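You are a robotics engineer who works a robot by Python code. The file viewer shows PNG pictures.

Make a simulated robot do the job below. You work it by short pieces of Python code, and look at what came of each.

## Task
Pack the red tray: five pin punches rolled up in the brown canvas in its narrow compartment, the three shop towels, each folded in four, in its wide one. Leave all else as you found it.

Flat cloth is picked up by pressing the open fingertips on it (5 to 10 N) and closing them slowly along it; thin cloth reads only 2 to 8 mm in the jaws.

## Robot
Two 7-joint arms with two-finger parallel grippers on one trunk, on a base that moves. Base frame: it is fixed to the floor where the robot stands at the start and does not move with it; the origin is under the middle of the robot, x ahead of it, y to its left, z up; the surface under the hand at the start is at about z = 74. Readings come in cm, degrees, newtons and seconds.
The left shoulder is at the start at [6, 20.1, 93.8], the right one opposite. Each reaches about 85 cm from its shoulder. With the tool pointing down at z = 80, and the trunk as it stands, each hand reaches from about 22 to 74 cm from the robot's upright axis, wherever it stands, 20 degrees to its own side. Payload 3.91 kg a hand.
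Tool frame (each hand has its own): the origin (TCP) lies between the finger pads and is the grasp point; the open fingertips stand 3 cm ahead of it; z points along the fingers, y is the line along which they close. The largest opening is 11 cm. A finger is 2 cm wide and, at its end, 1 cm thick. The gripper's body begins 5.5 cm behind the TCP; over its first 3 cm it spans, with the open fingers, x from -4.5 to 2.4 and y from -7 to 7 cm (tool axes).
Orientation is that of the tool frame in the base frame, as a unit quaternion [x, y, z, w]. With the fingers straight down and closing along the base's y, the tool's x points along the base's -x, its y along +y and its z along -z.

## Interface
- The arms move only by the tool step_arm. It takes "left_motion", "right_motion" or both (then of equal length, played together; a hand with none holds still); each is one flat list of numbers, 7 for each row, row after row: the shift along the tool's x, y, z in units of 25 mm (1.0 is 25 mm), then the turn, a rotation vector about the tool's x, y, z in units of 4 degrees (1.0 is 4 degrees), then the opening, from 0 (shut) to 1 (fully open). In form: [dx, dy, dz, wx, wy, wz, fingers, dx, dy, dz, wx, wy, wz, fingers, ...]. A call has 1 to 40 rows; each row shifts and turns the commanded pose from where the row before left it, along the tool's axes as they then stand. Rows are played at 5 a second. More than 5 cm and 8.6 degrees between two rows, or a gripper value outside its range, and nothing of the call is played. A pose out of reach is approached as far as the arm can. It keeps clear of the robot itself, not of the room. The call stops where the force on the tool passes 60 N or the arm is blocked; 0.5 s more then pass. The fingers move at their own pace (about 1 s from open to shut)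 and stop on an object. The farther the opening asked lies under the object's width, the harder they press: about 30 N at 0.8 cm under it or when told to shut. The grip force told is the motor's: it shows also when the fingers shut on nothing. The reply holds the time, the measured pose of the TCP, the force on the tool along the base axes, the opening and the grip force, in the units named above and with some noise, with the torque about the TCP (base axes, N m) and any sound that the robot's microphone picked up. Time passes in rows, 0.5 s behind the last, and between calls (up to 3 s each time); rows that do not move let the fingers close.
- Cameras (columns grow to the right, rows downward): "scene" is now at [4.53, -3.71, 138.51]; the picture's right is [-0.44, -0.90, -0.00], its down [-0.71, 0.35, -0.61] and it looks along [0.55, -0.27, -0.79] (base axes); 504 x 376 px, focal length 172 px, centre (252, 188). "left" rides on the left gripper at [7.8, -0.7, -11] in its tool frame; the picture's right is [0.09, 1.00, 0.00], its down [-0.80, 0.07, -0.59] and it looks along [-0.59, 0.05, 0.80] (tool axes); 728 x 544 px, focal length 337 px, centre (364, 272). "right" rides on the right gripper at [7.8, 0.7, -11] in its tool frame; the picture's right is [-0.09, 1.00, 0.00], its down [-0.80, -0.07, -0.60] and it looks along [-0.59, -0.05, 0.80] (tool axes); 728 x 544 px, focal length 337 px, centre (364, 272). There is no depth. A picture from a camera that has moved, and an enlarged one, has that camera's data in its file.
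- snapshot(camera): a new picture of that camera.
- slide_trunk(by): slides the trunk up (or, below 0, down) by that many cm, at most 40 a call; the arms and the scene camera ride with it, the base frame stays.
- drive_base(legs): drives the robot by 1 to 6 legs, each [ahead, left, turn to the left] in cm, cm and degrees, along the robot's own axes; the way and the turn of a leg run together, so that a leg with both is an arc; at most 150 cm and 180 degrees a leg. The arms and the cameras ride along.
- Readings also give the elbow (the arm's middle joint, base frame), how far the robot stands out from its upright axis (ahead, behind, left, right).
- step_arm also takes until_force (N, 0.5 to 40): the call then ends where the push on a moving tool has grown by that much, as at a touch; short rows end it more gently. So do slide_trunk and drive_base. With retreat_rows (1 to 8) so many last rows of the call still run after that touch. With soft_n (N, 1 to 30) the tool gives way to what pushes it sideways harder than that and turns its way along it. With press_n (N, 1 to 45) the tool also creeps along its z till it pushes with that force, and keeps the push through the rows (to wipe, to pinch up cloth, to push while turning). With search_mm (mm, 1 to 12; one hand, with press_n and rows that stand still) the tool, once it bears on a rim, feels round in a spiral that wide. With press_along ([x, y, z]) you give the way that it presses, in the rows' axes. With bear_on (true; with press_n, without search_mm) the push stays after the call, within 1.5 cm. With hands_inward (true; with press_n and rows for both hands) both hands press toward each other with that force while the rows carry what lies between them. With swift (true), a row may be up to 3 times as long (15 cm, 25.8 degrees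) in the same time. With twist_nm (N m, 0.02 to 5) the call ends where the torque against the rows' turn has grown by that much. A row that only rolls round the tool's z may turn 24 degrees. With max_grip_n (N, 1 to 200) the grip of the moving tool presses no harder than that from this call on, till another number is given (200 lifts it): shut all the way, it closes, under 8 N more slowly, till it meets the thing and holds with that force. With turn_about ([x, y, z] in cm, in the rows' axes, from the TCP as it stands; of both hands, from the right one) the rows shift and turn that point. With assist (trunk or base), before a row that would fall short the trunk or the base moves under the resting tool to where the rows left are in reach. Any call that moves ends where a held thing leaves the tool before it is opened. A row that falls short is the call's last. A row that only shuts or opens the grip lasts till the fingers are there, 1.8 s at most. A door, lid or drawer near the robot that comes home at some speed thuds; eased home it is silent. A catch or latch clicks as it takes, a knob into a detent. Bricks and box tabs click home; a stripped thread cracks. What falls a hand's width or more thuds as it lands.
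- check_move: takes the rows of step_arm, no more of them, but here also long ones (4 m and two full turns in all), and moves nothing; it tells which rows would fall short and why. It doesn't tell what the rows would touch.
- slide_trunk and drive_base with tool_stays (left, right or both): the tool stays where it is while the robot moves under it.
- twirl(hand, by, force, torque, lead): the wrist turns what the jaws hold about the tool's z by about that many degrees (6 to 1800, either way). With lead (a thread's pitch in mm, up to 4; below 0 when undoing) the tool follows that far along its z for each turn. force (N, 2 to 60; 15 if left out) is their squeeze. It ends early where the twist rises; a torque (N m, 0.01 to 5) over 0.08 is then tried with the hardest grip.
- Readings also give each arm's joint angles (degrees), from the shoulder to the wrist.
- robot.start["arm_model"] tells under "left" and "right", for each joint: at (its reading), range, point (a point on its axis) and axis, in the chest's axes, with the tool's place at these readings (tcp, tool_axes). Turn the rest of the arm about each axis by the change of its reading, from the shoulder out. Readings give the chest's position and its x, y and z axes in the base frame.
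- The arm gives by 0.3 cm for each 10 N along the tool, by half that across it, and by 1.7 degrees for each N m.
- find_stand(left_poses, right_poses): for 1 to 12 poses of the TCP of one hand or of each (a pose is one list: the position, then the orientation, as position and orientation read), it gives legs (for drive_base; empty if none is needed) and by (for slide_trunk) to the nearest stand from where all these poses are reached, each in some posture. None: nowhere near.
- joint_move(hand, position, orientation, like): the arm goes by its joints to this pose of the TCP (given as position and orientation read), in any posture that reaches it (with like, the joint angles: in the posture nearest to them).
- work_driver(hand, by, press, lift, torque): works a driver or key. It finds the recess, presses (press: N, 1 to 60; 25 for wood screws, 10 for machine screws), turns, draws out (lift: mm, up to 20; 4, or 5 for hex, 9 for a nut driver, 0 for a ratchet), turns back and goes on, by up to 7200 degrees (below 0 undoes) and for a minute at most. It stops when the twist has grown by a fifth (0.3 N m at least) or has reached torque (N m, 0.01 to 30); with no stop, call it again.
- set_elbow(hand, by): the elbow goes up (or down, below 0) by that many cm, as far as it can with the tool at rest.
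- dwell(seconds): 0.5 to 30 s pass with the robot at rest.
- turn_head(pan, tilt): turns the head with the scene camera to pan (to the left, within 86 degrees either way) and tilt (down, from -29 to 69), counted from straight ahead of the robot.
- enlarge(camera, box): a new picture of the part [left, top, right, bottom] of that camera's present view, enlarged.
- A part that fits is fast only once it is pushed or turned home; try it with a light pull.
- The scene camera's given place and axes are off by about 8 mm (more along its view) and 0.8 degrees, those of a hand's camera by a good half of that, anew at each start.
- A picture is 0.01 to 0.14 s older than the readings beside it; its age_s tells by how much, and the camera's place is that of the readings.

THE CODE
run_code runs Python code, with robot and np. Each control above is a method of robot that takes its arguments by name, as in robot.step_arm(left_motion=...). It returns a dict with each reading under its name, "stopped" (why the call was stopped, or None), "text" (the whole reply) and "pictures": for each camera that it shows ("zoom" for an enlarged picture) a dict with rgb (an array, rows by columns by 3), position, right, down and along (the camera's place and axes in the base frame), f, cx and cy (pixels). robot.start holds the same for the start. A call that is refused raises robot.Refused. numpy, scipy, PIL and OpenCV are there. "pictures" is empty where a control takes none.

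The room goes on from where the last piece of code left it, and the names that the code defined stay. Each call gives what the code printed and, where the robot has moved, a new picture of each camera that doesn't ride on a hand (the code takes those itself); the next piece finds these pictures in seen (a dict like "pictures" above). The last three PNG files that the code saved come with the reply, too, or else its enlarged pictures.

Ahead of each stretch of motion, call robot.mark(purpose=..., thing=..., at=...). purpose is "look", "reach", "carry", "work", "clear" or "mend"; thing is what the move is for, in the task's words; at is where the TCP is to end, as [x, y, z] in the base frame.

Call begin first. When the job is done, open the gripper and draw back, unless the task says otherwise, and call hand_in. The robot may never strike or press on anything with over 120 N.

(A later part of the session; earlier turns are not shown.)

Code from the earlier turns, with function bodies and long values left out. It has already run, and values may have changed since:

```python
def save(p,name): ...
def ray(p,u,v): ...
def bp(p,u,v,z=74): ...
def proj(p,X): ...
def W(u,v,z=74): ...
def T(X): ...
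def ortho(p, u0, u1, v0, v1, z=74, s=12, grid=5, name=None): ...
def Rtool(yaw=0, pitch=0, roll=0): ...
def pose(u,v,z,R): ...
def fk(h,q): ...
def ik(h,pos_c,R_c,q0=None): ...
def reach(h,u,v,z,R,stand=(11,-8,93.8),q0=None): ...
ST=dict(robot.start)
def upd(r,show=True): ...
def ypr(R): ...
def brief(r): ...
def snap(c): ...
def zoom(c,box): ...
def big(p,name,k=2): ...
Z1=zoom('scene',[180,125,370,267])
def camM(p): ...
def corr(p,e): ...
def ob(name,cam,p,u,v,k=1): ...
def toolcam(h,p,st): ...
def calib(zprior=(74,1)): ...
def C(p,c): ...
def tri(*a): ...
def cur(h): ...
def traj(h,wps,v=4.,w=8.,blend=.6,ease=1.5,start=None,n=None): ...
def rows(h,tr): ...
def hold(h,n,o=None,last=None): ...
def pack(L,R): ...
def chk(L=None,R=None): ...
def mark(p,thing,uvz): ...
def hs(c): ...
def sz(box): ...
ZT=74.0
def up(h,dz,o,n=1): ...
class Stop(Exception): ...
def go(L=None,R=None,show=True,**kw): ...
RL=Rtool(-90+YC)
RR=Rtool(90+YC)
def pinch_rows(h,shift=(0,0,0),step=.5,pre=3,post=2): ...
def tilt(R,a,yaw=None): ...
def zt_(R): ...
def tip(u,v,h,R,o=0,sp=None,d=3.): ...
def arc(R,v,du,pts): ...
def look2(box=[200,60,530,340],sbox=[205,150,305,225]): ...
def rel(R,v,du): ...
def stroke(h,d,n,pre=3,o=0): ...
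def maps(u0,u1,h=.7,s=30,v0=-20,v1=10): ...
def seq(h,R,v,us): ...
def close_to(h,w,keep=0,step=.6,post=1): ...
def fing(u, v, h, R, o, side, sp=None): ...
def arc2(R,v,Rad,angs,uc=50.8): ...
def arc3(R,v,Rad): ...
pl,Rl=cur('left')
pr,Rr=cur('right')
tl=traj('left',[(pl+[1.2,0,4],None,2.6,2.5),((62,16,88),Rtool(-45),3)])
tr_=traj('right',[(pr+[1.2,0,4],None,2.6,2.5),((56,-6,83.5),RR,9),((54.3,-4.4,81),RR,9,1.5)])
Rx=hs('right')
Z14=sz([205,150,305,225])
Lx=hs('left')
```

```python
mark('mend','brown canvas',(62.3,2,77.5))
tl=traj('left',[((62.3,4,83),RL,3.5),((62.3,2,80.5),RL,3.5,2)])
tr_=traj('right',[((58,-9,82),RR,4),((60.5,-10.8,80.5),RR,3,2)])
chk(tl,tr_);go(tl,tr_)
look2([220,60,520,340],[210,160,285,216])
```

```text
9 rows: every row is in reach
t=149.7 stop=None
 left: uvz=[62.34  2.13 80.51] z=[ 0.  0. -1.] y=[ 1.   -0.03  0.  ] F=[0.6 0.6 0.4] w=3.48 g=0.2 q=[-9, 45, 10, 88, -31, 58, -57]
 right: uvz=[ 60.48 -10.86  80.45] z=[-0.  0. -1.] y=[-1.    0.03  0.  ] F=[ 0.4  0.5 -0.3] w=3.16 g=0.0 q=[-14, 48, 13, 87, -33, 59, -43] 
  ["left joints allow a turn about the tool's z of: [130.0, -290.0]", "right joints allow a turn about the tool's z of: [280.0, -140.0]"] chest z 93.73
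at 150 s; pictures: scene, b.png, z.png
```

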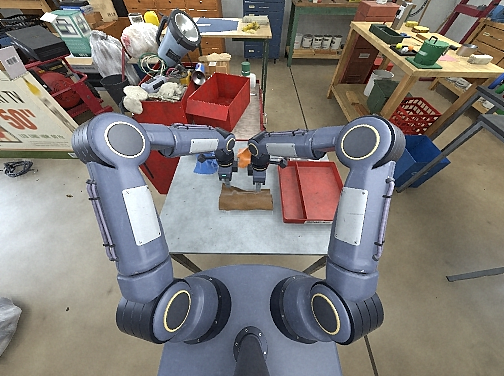

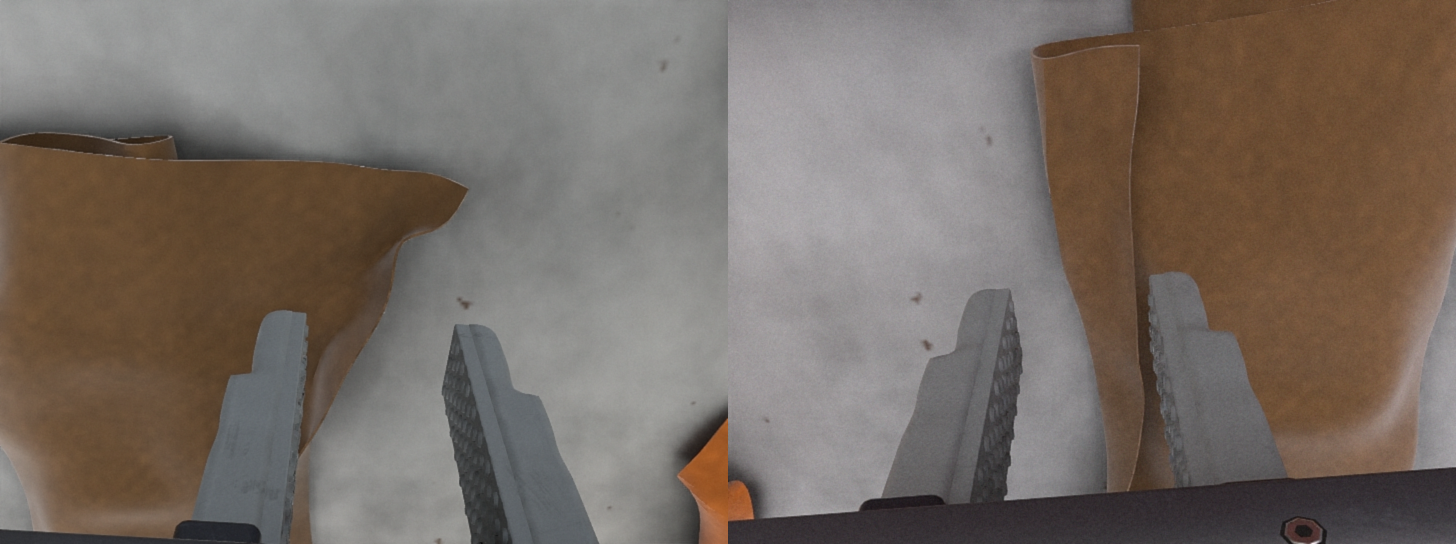

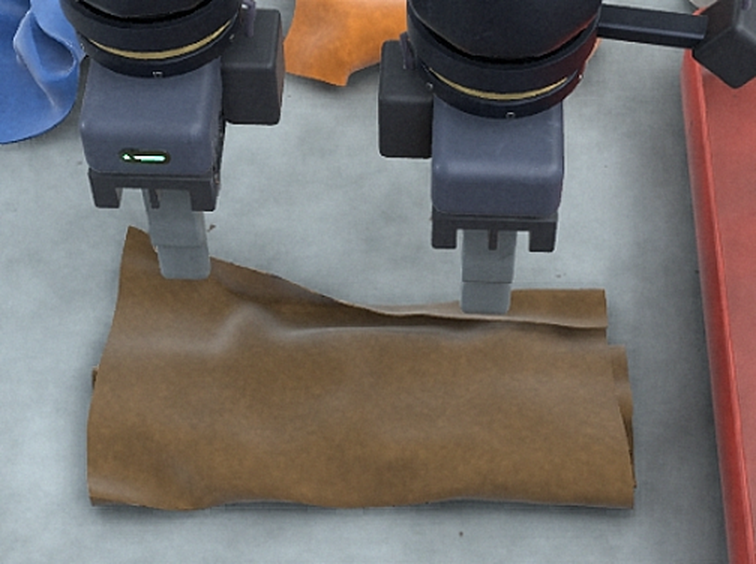

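```python
tl=traj('left',[((62.3,2,77.35),RL,3.2,1.2)]);tr_=traj('right',[((60.45,-10.8,77.45),RR,3,1.2)])
go(tl,tr_,show=False)
go(close_to('left',0,0,.9,2),close_to('right',0,-.5,.9,2),max_grip_n=30)
look2([220,60,520,340],[210,160,285,216])
```

```text
t=152.7 stop=None
 left: uvz=[62.24  2.   77.28] z=[ 0.  0. -1.] y=[ 1.   -0.03  0.  ] F=[1.  0.2 1. ] w=0.16 g=29.9 q=[-8, 48, 9, 88, -33, 54, -56]
 right: uvz=[ 59.73 -10.73  77.52] z=[ 0. -0. -1.] y=[-1.    0.03 -0.  ] F=[0.2 0.2 0.4] w=0.24 g=6.4 q=[-14, 50, 12, 90, -35, 54, -41] 
  ["left joints allow a turn about the tool's z of: [130.0, -290.0]", "right joints allow a turn about the tool's z of: [170.0, -150.0]"] chest z 93.74
at 153 s; pictures: scene, b.png, z.png
```

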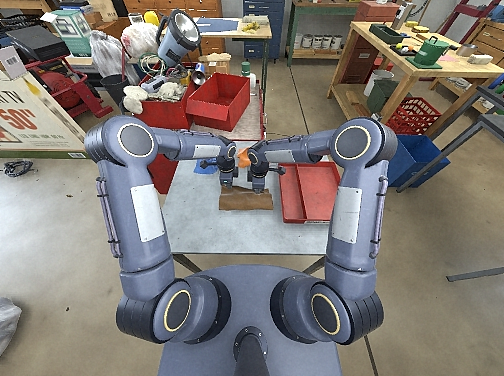

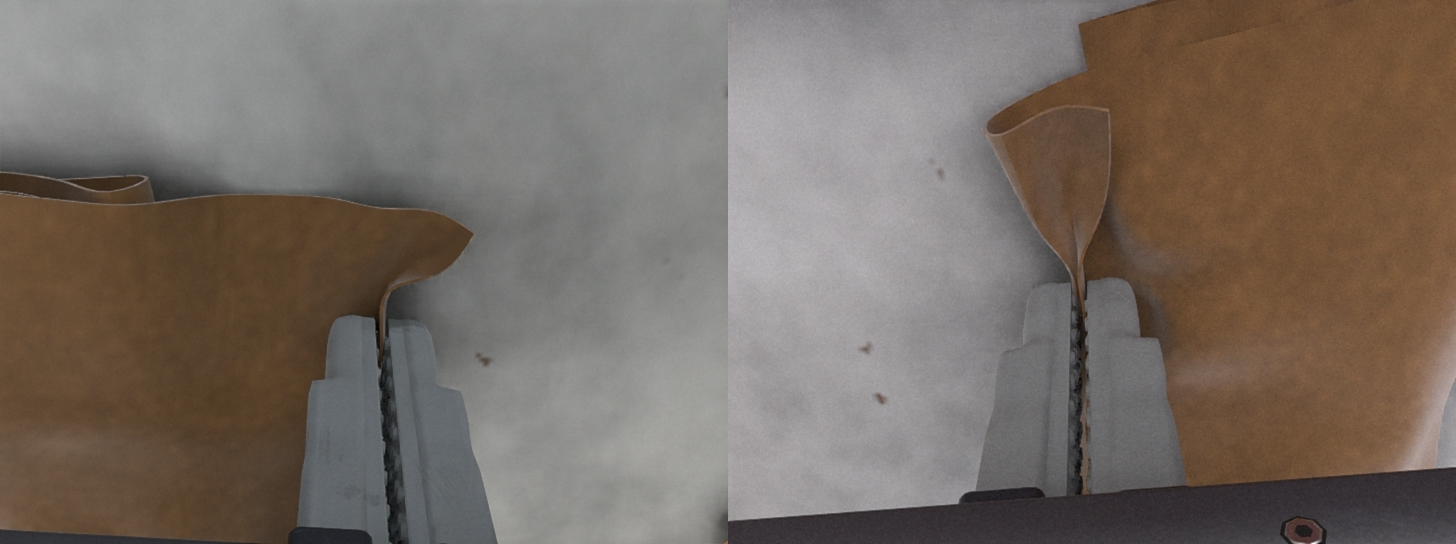

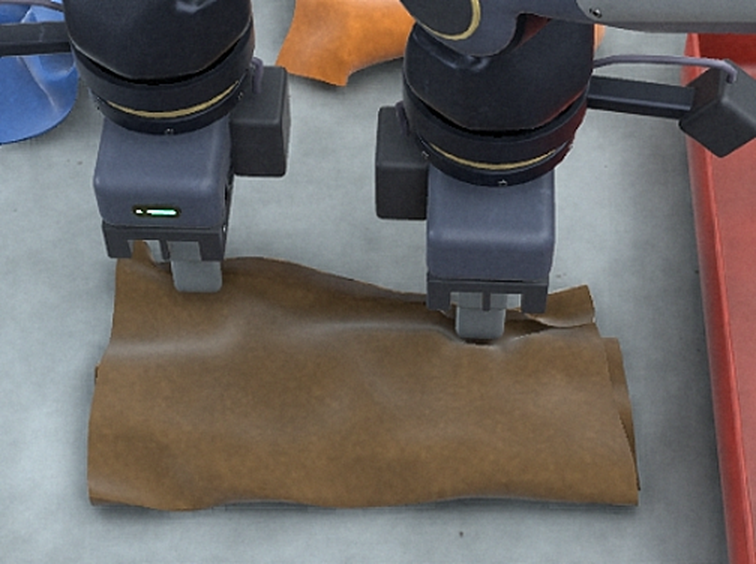

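```python
def arc4(R,v,Rad,uend,v2):
    o=[tip(51.3+Rad*np.cos(np.radians(a)),v+(v2-v)*a/180,1.3+Rad*np.sin(np.radians(a))*k,tilt(R,t)) for a,t,k in[(15,0,1),(40,0,.95),(70,0,.9),(100,4,.9),(130,10,.9),(158,16,1)]]
    return o+[tip(uend,v2,1.2,tilt(R,20),0,1.2)]
tl=traj('left',arc4(RL,2,11.0,38.9,2.8),v=2.6,n=19);tr_=traj('right',arc4(RR,-10.7,9.0,40.6,-10.0),v=2.6,n=19)
mark('mend','brown canvas',tl[-1][0]);chk(tl,tr_)
go(tl[:4],tr_[:4],max_grip_n=200)
if min(ST['left_gripper_width'],ST['right_gripper_width'])>.05:
    go(tl[4:],tr_[4:])
look2([200,0,560,340],[200,165,300,240])
```

```text
19 rows: every row is in reach
t=154.0 stop=None
 left: uvz=[59.98  2.12 84.33] z=[-0.  0. -1.] y=[ 1.   -0.04 -0.  ] F=[0.3 0.1 0.7] w=0.16 g=30.4 q=[-10, 38, 11, 91, -30, 62, -56]
 right: uvz=[ 58.2  -10.58  83.22] z=[-0.  0. -1.] y=[-1.    0.03  0.  ] F=[ 0.4  0.4 -0.3] w=0.24 g=6.3 q=[-16, 43, 14, 90, -32, 61, -42] 
  ["left joints allow a turn about the tool's z of: [130.0, -140.0]", "right joints allow a turn about the tool's z of: [280.0, -150.0]"] chest z 93.73
t=157.5 stop=None
 left: uvz=[37.88  2.78 78.04] z=[ 0.34 -0.01 -0.94] y=[ 0.94 -0.03  0.34] F=[0.7 0.7 0.5] w=0.16 g=30.1 q=[-32, 23, 3, 150, -88, 28, 26]
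 right: uvz=[ 39.56 -10.    78.09] z=[ 0.34 -0.01 -0.94] y=[-0.94  0.03 -0.34] F=[ 0.2 -0.1  0.1] w=0.24 g=6.5 q=[-46, 34, 4, 136, -72, 32, 26] 
  ["left joints allow a turn about the tool's z of: [160.0, -140.0]", "right joints allow a turn about the tool's z of: [230.0, -200.0]"] chest z 93.77
at 157 s; pictures: scene, b.png, z.png
```

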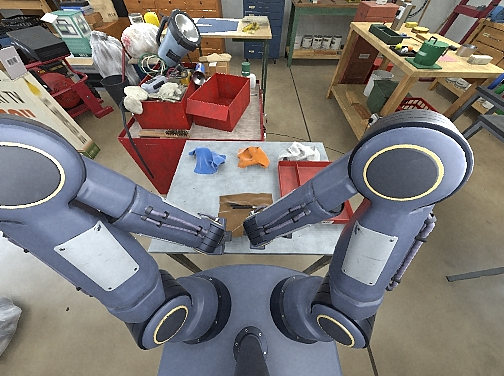

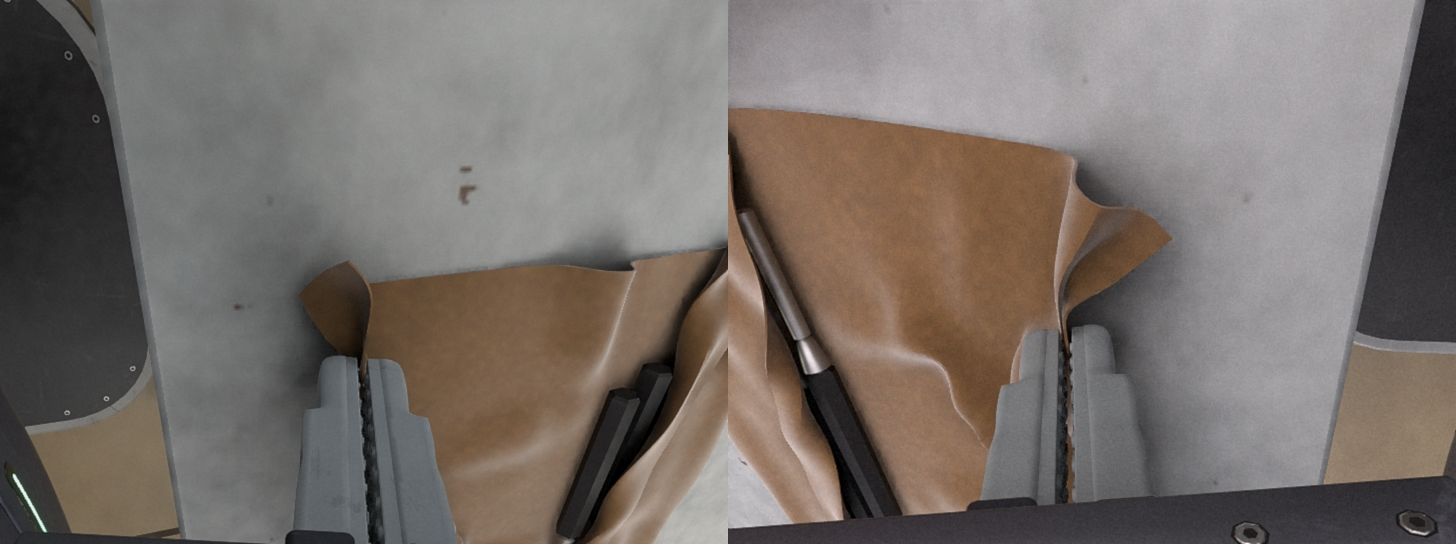

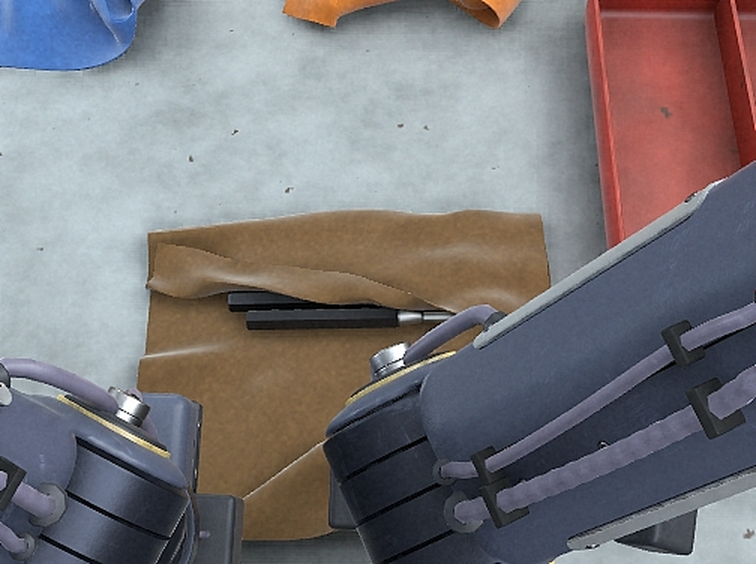

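```python
tl=traj('left',[tip(37.8,2.9,.7,tilt(RL,8),0,.6)]);tr_=traj('right',[tip(39.5,-10.4,.7,tilt(RR,8),0,.6)])
n=max(len(tl),len(tr_));tl,tr_=pack(tl,tr_)
tl+=[(tl[-1][0],tl[-1][1],2.5)]*3;tr_+=[(tr_[-1][0],tr_[-1][1],2.5)]*3
mark('clear','brown canvas',(38,-10,82))
go(tl,tr_,show=False)
mark('reach','pin punches',(51,0,81))
pl,_=cur('left');pr,_=cur('right')
tl=traj('left',[(pl+[0,0,4],None,2.5,2.5),((49,1.5,83),tilt(RL,15),3)])
tr_=traj('right',[(pr+[0,0,4],None,2.5,2.5),((47,-15,86),RR,3.6)])
go(tl,tr_)
Lx,Rx=maps(34,62,h=.9);big(zoom('left',[260,100,520,330]),'c.png',1.3)
```

```text
t=161.3 stop=None
 left: uvz=[49.04  1.46 82.94] z=[ 0.25 -0.01 -0.97] y=[ 0.97 -0.03  0.25] F=[ 0.5 -0.1  0.5] w=3.04 g=0.0 q=[-17, 23, 11, 124, -50, 38, -27]
 right: uvz=[ 46.97 -15.16  85.99] z=[-0.  0. -1.] y=[-1.    0.03  0.  ] F=[0.2 0.4 0. ] w=3.44 g=0.1 q=[-13, 24, 19, 115, -30, 56, -37] 
  ["left joints allow a turn about the tool's z of: [160.0, -300.0]", "right joints allow a turn about the tool's z of: [290.0, -170.0]"] chest z 93.77
at 161 s; pictures: scene, a.png, z.png, c.png
```

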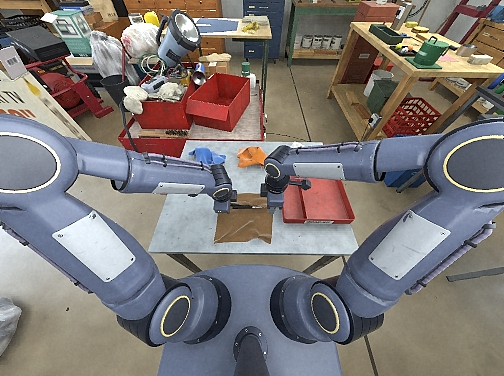

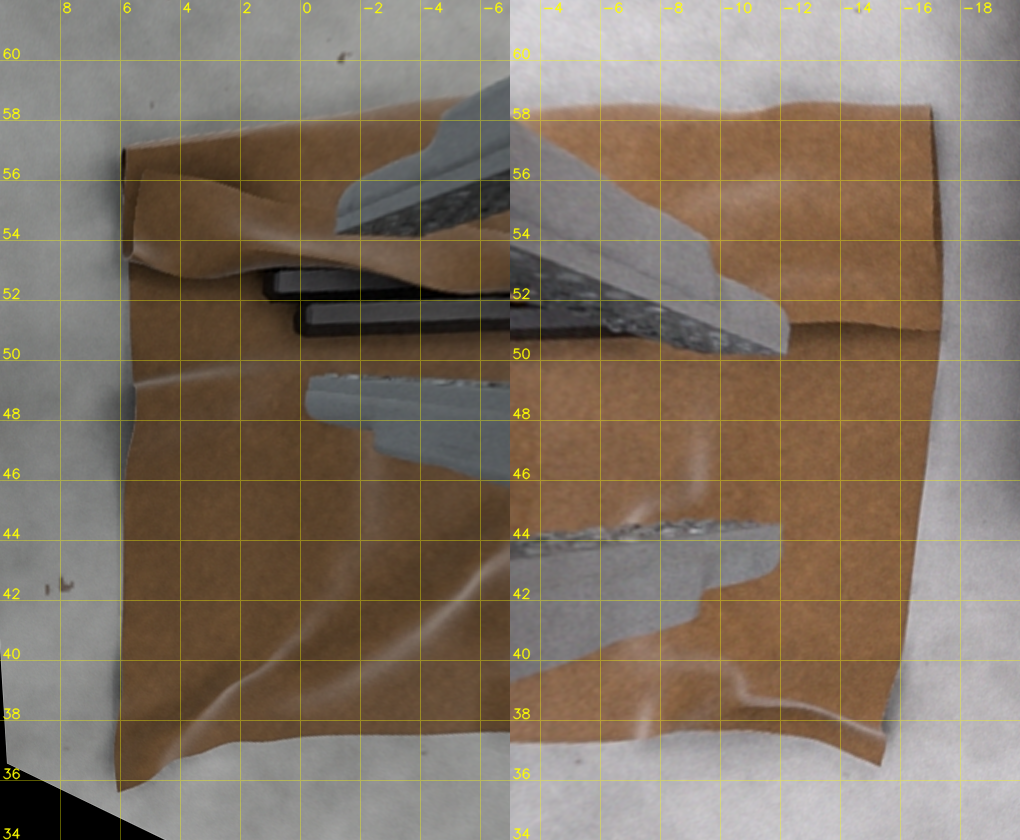

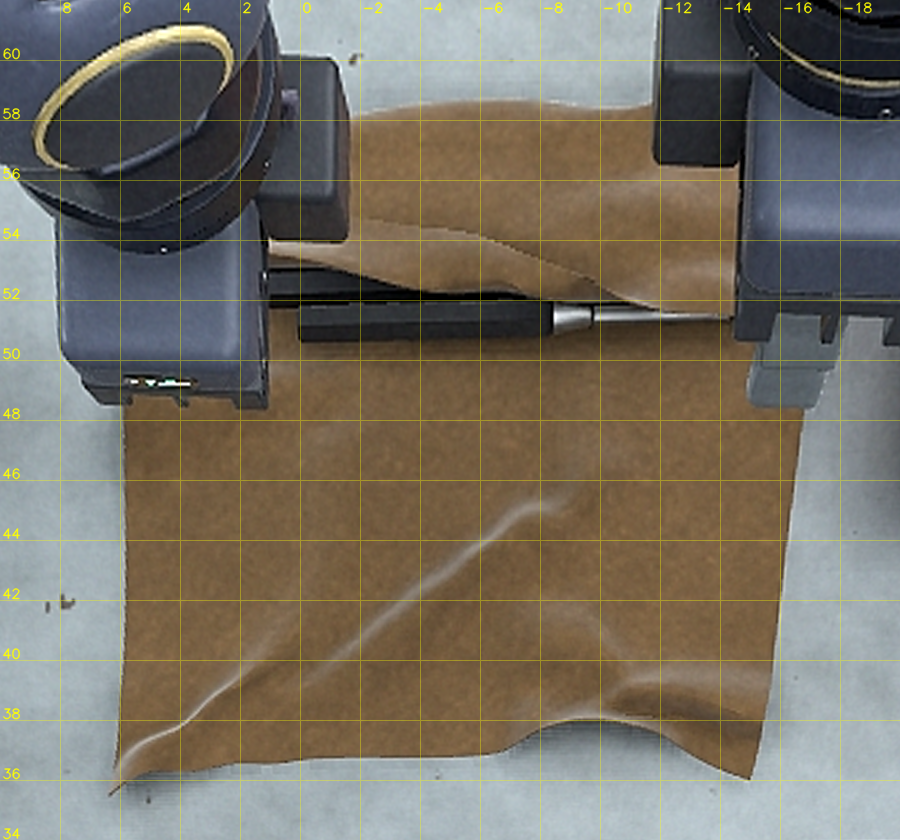

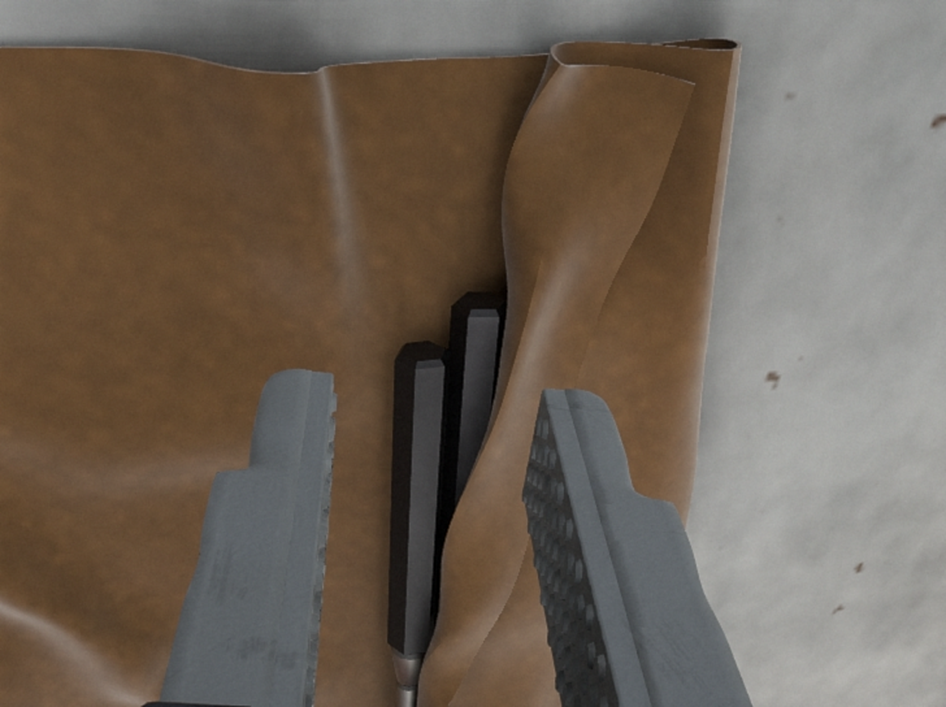

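```python
RK=tilt(Rtool(-90),45,0)
def K(u,h,sp=None,v=-.2): return fing(u+.707,v,h+.707,RK,2,-1,sp)
tl=traj('left',[K(51.5,3.2),K(52.2,1.5,1),K(53.7,1.42,.6),K(53.3,1.1,.4)],blend=.3)
chk(tl);go(tl,None,show=True)
big(zoom('left',[260,100,520,330]),'c.png',1.3)
```

```text
11 rows: every row is in reach
t=163.7 stop=None
 left: uvz=[52.5  -0.31 78.68] z=[ 0.71 -0.   -0.7 ] y=[0.7  0.   0.71] F=[0.4 0.3 0.9] w=1.96 g=0.0 q=[-29, 39, 0, 136, -129, 45, 58]
 right: uvz=[ 46.97 -15.18  85.98] z=[-0.  0. -1.] y=[-1.    0.03  0.  ] F=[0.3 0.3 0. ] w=3.44 g=0.1 q=[-13, 24, 19, 115, -30, 56, -37] 
  ["left joints allow a turn about the tool's z of: [280.0, -180.0]"] chest z 93.77
at 164 s; pictures: scene, c.png
```

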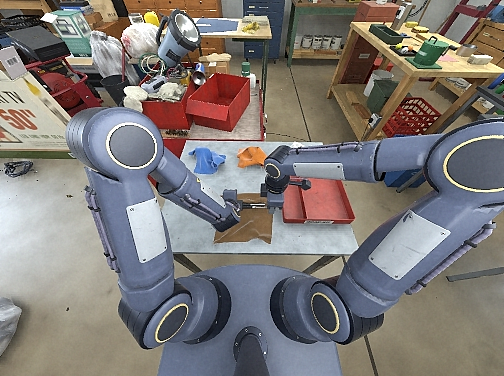

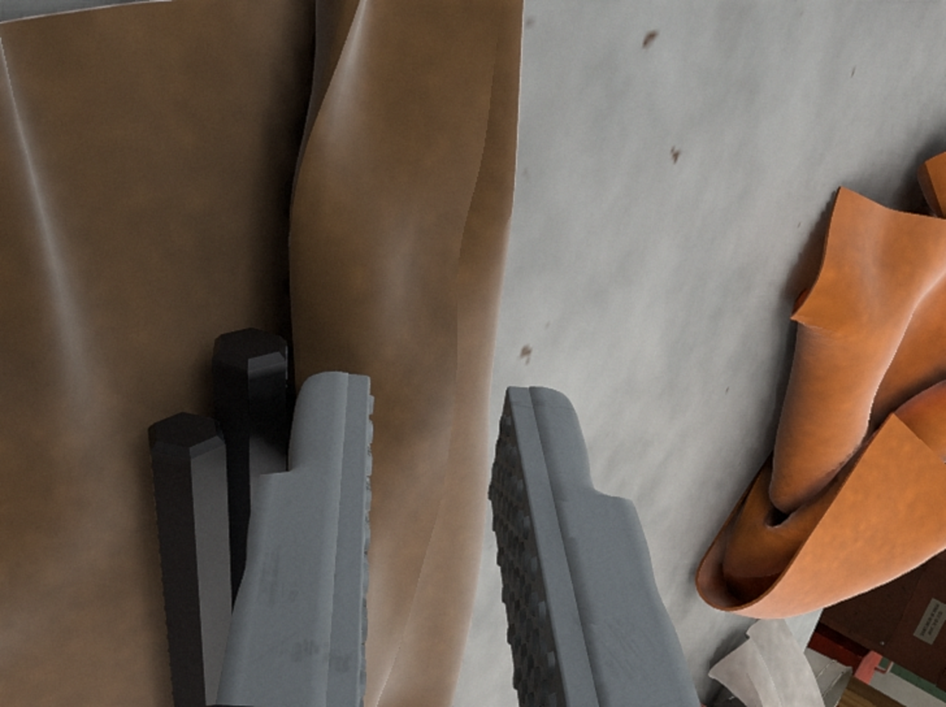

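```python
mark('work','pin punches',K(50,.45)[0])
tl=traj('left',[K(52.6,.5,.3),K(50.1,.45,.5)],blend=.3,ease=1)
go(tl,None,until_force=9)
big(zoom('left',[260,100,520,330]),'c.png',1.3);big(zoom('right',[200,150,500,340]),'b.png',1.3)
```

```text
t=165.4 stop=stopped in row 6 (left hand): the force on the tool changed by as much as was asked; the commanded pose now lies on the row's line, as far along as the tool got
 left: uvz=[51.95 -0.19 78.13] z=[ 0.72 -0.   -0.7 ] y=[0.7  0.   0.72] F=[0.1 0.3 0.7] w=1.96 g=0.0 q=[-29, 40, 0, 137, -131, 47, 60]
 right: uvz=[ 46.98 -15.18  85.99] z=[-0.  0. -1.] y=[-1.    0.03  0.  ] F=[ 0.3  0.1 -0.4] w=3.44 g=0.1 q=[-13, 24, 19, 115, -30, 56, -37] 
  ["left joints allow a turn about the tool's z of: [280.0, -180.0]", "stopped in row 6 (left hand): the force on the tool changed by as much as was asked; the commanded pose now lies on the row's line, as far along as the tool got"] chest z 93.75
at 166 s; pictures: scene, c.png, b.png
```

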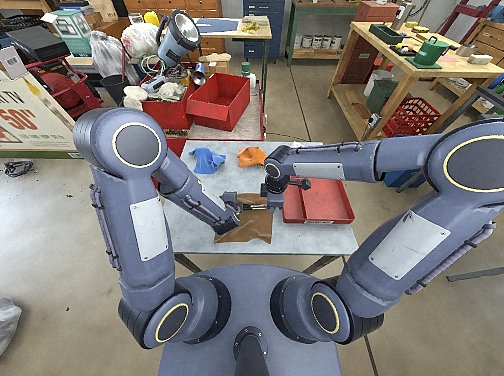

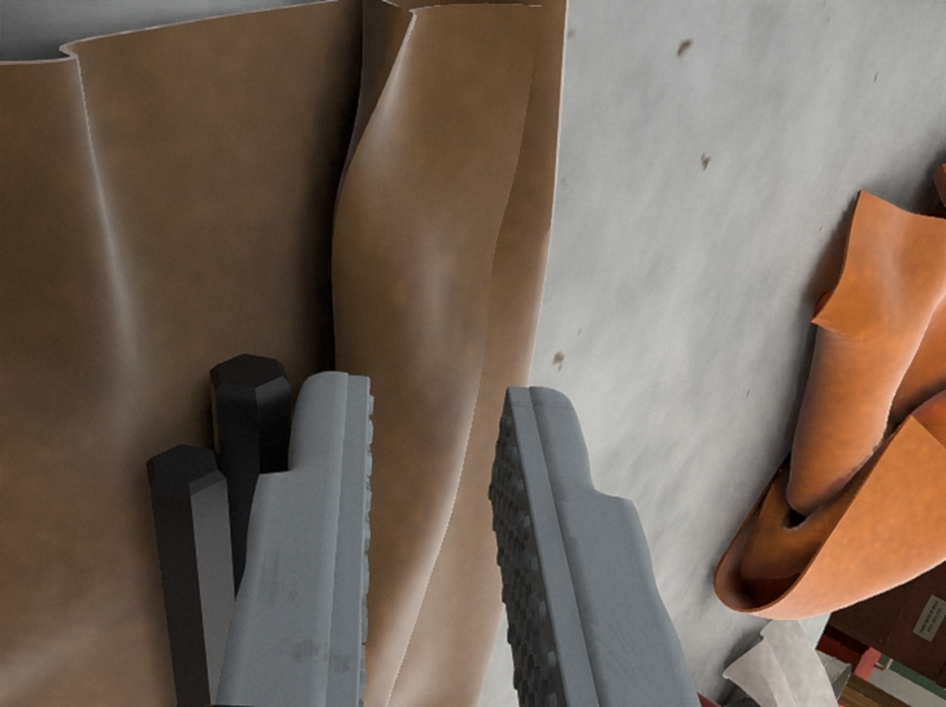

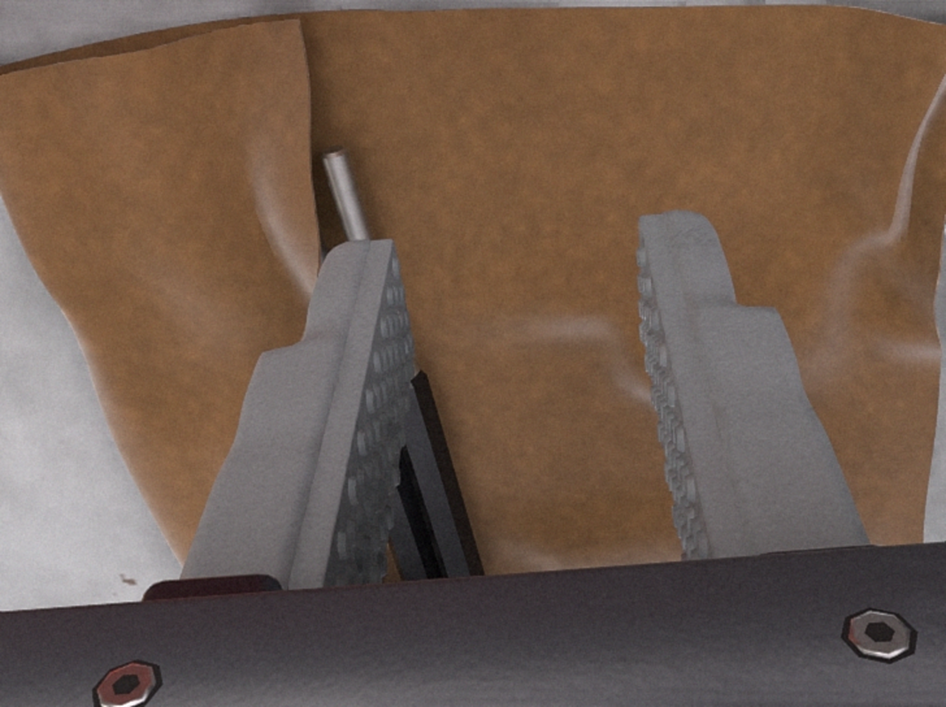

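```python
tl=traj('left',[K(50.1,.6,.5)],ease=1)
go(tl,None,until_force=12)
big(zoom('left',[260,100,520,330]),'c.png',1.3);big(zoom('right',[200,150,500,340]),'b.png',1.3)
maps(42,62,h=.7);
```

```text
t=167.3 stop=None
 left: uvz=[49.42 -0.18 78.02] z=[ 0.7   0.   -0.71] y=[ 0.71 -0.    0.7 ] F=[1.5 0.3 2.1] w=1.92 g=0.1 q=[-31, 40, 2, 140, -128, 49, 62]
 right: uvz=[ 46.97 -15.18  85.99] z=[-0.  0. -1.] y=[-1.    0.03  0.  ] F=[ 0.1  0.2 -0.3] w=3.44 g=0.0 q=[-13, 24, 19, 115, -30, 56, -37] 
  ["left joints allow a turn about the tool's z of: [280.0, -170.0]"] chest z 93.77
at 167 s; pictures: scene, b.png, a.png, z.png
```

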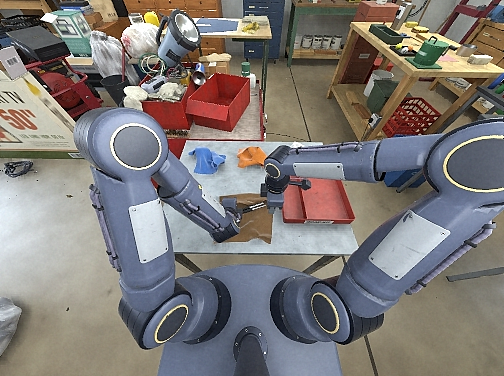

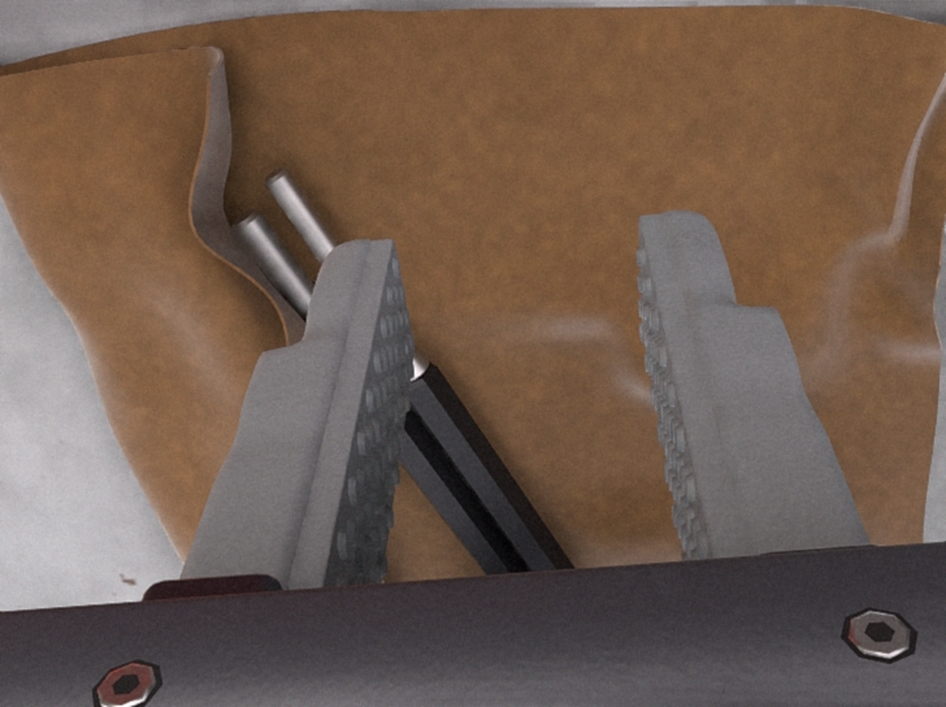

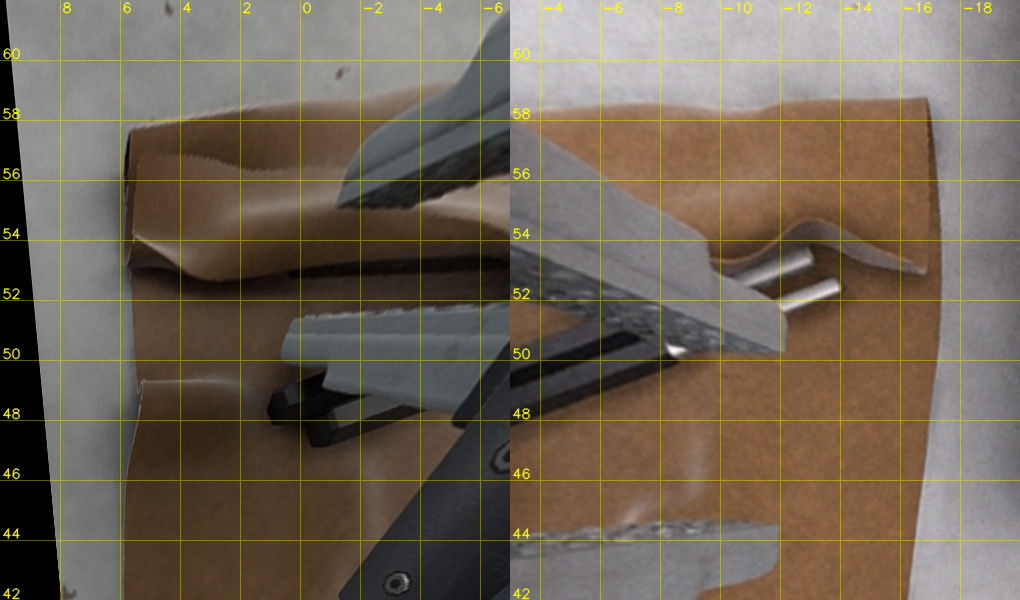

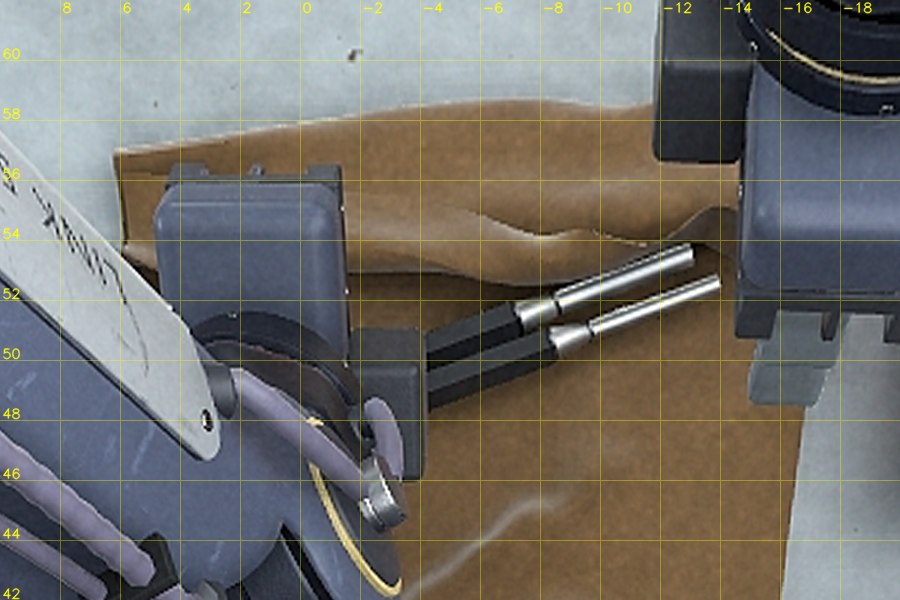

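```python
Rg=Rtool(-69.5)
p,R=cur('left')
mark('reach','pin punches',(49.7,-4.55,77.15))
tl=traj('left',[(p+[1.0,0,1.0],None,2,1),(p+[1.2,0,3],None,2.4,2),((49.7,-4.4,81.5),Rg,3.7),((49.7,-4.55,78.8),Rg,3.7,1.5)])
tr_=traj('right',[((46,-19,87),RR,3.0)])
chk(tl,tr_);go(tl,tr_)
big(zoom('left',[260,60,520,330]),'c.png',1.3);Lx=hs('left');ortho(Lx,44,62,-12,8,z=ZT+.7,s=36,grid=1,name='a.png');
```

```text
12 rows: every row is in reach
t=170.0 stop=None
 left: uvz=[49.64 -4.52 78.8 ] z=[-0.  0. -1.] y=[ 0.94  0.35 -0.  ] F=[ 0.4 -0.   0.1] w=3.68 g=0.2 q=[-18, 40, 13, 110, -36, 48, -12]
 right: uvz=[ 46.01 -18.98  86.97] z=[-0. -0. -1.] y=[-1.    0.03  0.  ] F=[0.5 0.3 0.2] w=3.12 g=0.1 q=[-8, 18, 19, 118, -29, 57, -43] 
  ["left joints allow a turn about the tool's z of: [180.0, -270.0]", "right joints allow a turn about the tool's z of: [230.0, -160.0]"] chest z 93.77
at 170 s; pictures: scene, c.png, a.png
```

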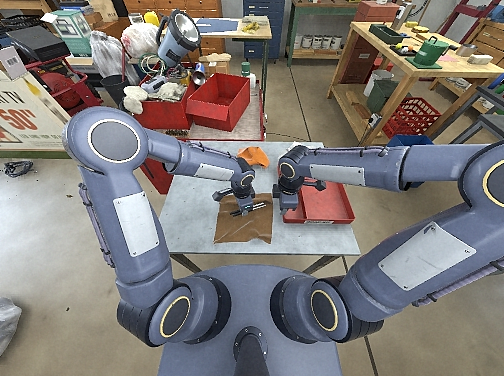

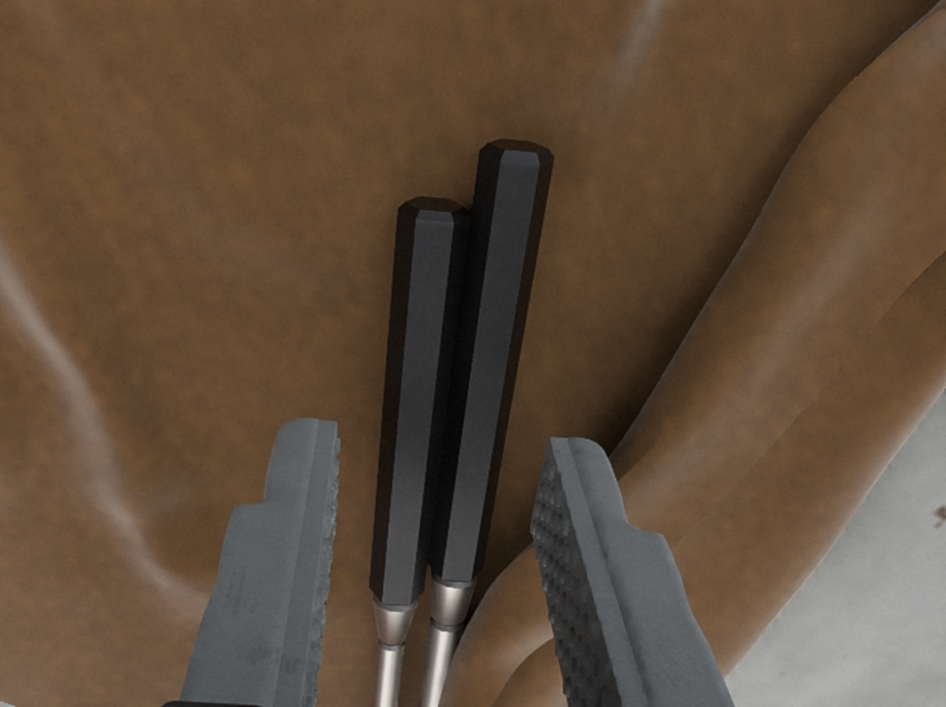

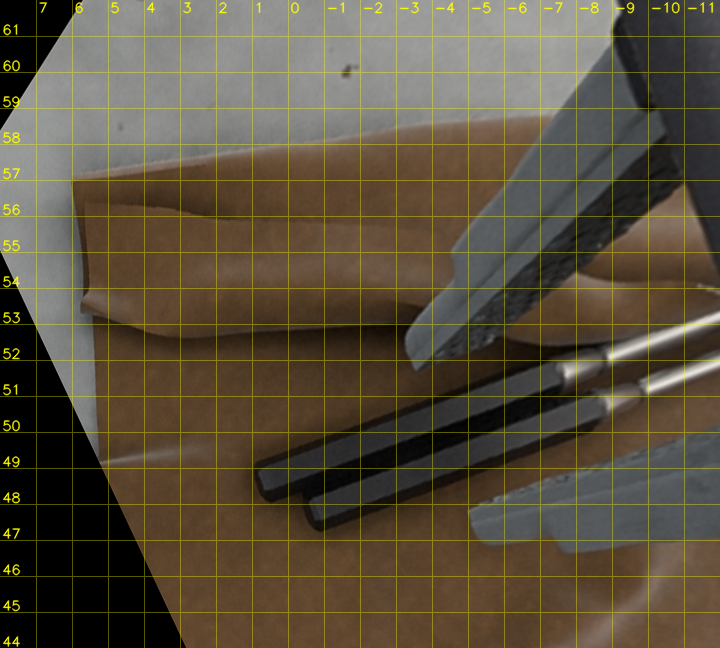

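```python
go(traj('left',[((49.68,-4.55,77.17),Rg,3.3,.8)]),None,show=False)
go(hold('left',3,0),None,max_grip_n=20)
big(zoom('left',[260,60,520,330]),'c.png',1.3)
```

```text
t=176.9 stop=None
 left: uvz=[49.7  -4.6  77.27] z=[ 0. -0. -1.] y=[0.94 0.35 0.  ] F=[0.4 1.4 4.4] w=2.16 g=17.3 q=[-18, 42, 12, 111, -38, 45, -10]
 right: uvz=[ 46.01 -18.98  86.97] z=[-0. -0. -1.] y=[-1.    0.03  0.  ] F=[0.2 0.4 0.3] w=3.12 g=0.1 q=[-8, 18, 19, 118, -29, 57, -43] 
  ["left joints allow a turn about the tool's z of: [180.0, -270.0]"] chest z 93.77
at 177 s; pictures: scene, c.png
```

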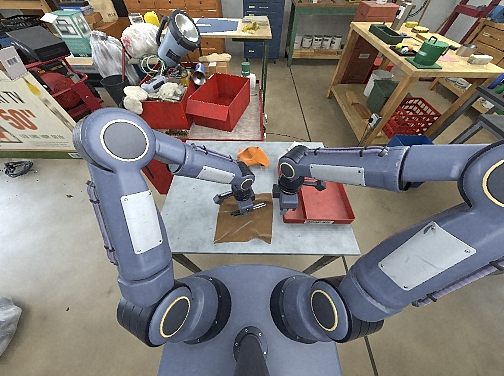

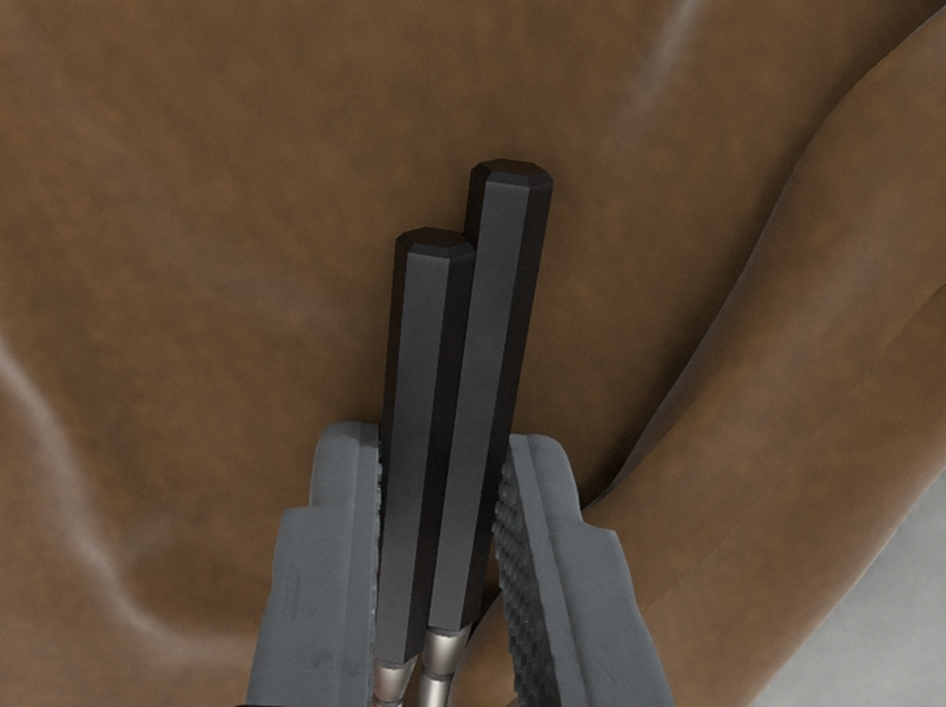

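```python
mark('carry','pin punches',(55.2,-4.5,78.6))
go(traj('left',[((49.3,-4.6,77.9),None,0,.4),((49.6,-4.6,79.9),Rtool(-76),0,1),((55.1,-4.4,80),Rtool(-90.5),0,1.5)]))
big(zoom('left',[260,60,520,330]),'c.png',1.3);big(zoom('right',[150,150,500,340]),'b.png',1.3)
```

```text
t=179.5 stop=None
 left: uvz=[55.13 -4.3  79.83] z=[-0.01 -0.   -1.  ] y=[ 1.   -0.01 -0.01] F=[ 0.6  0.2 -1.1] w=2.16 g=16.4 q=[-12, 44, 18, 99, -38, 55, -38]
 right: uvz=[ 46.02 -18.98  86.97] z=[-0. -0. -1.] y=[-1.    0.03  0.  ] F=[0.1 0.3 0.2] w=3.12 g=0.0 q=[-8, 18, 19, 118, -29, 57, -43] 
  ["left joints allow a turn about the tool's z of: [150.0, -290.0]"] chest z 93.77
at 180 s; pictures: scene, c.png, b.png
```

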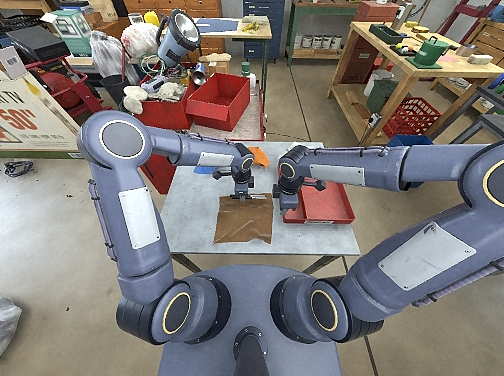

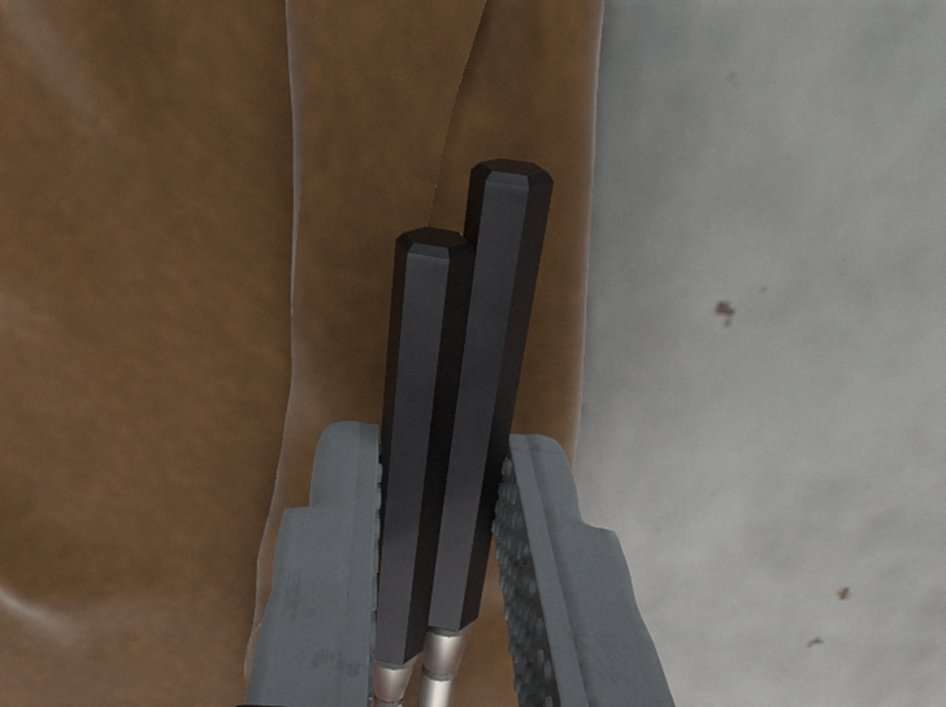

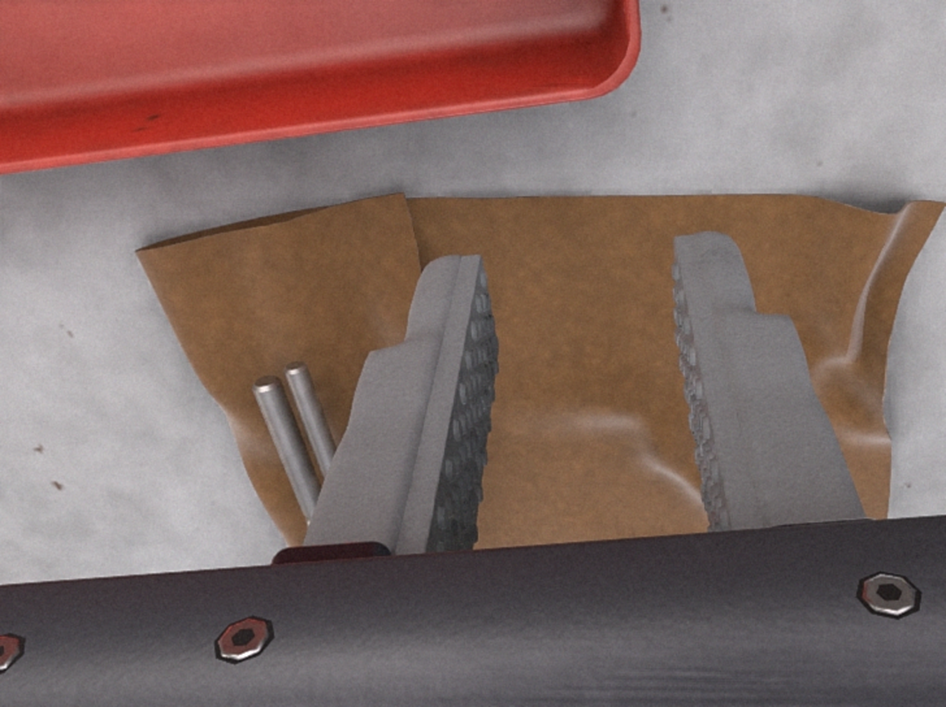

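```python
r=go(traj('left',[((55.15,-4.3,78.9),None,0,.5),((55.15,-4.3,78.0),None,0,.2)],blend=0,ease=0),None,until_force=4)
big(zoom('left',[260,60,520,330]),'c.png',1.3)
```

```text
t=184.4 stop=stopped in row 7 (left hand): the force on the tool changed by as much as was asked; the commanded pose now lies on the row's line, as far along as the tool got
 left: uvz=[55.17 -4.4  78.38] z=[-0.01  0.   -1.  ] y=[ 1.   -0.01 -0.01] F=[0.6 0.3 0.8] w=2.16 g=16.8 q=[-12, 46, 17, 99, -39, 53, -37]
 right: uvz=[ 46.02 -18.98  86.96] z=[-0. -0. -1.] y=[-1.    0.03  0.  ] F=[0.2 0.3 0.3] w=3.12 g=0.0 q=[-8, 18, 19, 118, -29, 57, -43] 
  ["left joints allow a turn about the tool's z of: [150.0, -290.0]", "stopped in row 7 (left hand): the force on the tool changed by as much as was asked; the commanded pose now lies on the row's line, as far along as the tool got"] chest z 93.76
at 184 s; pictures: scene, c.png
```

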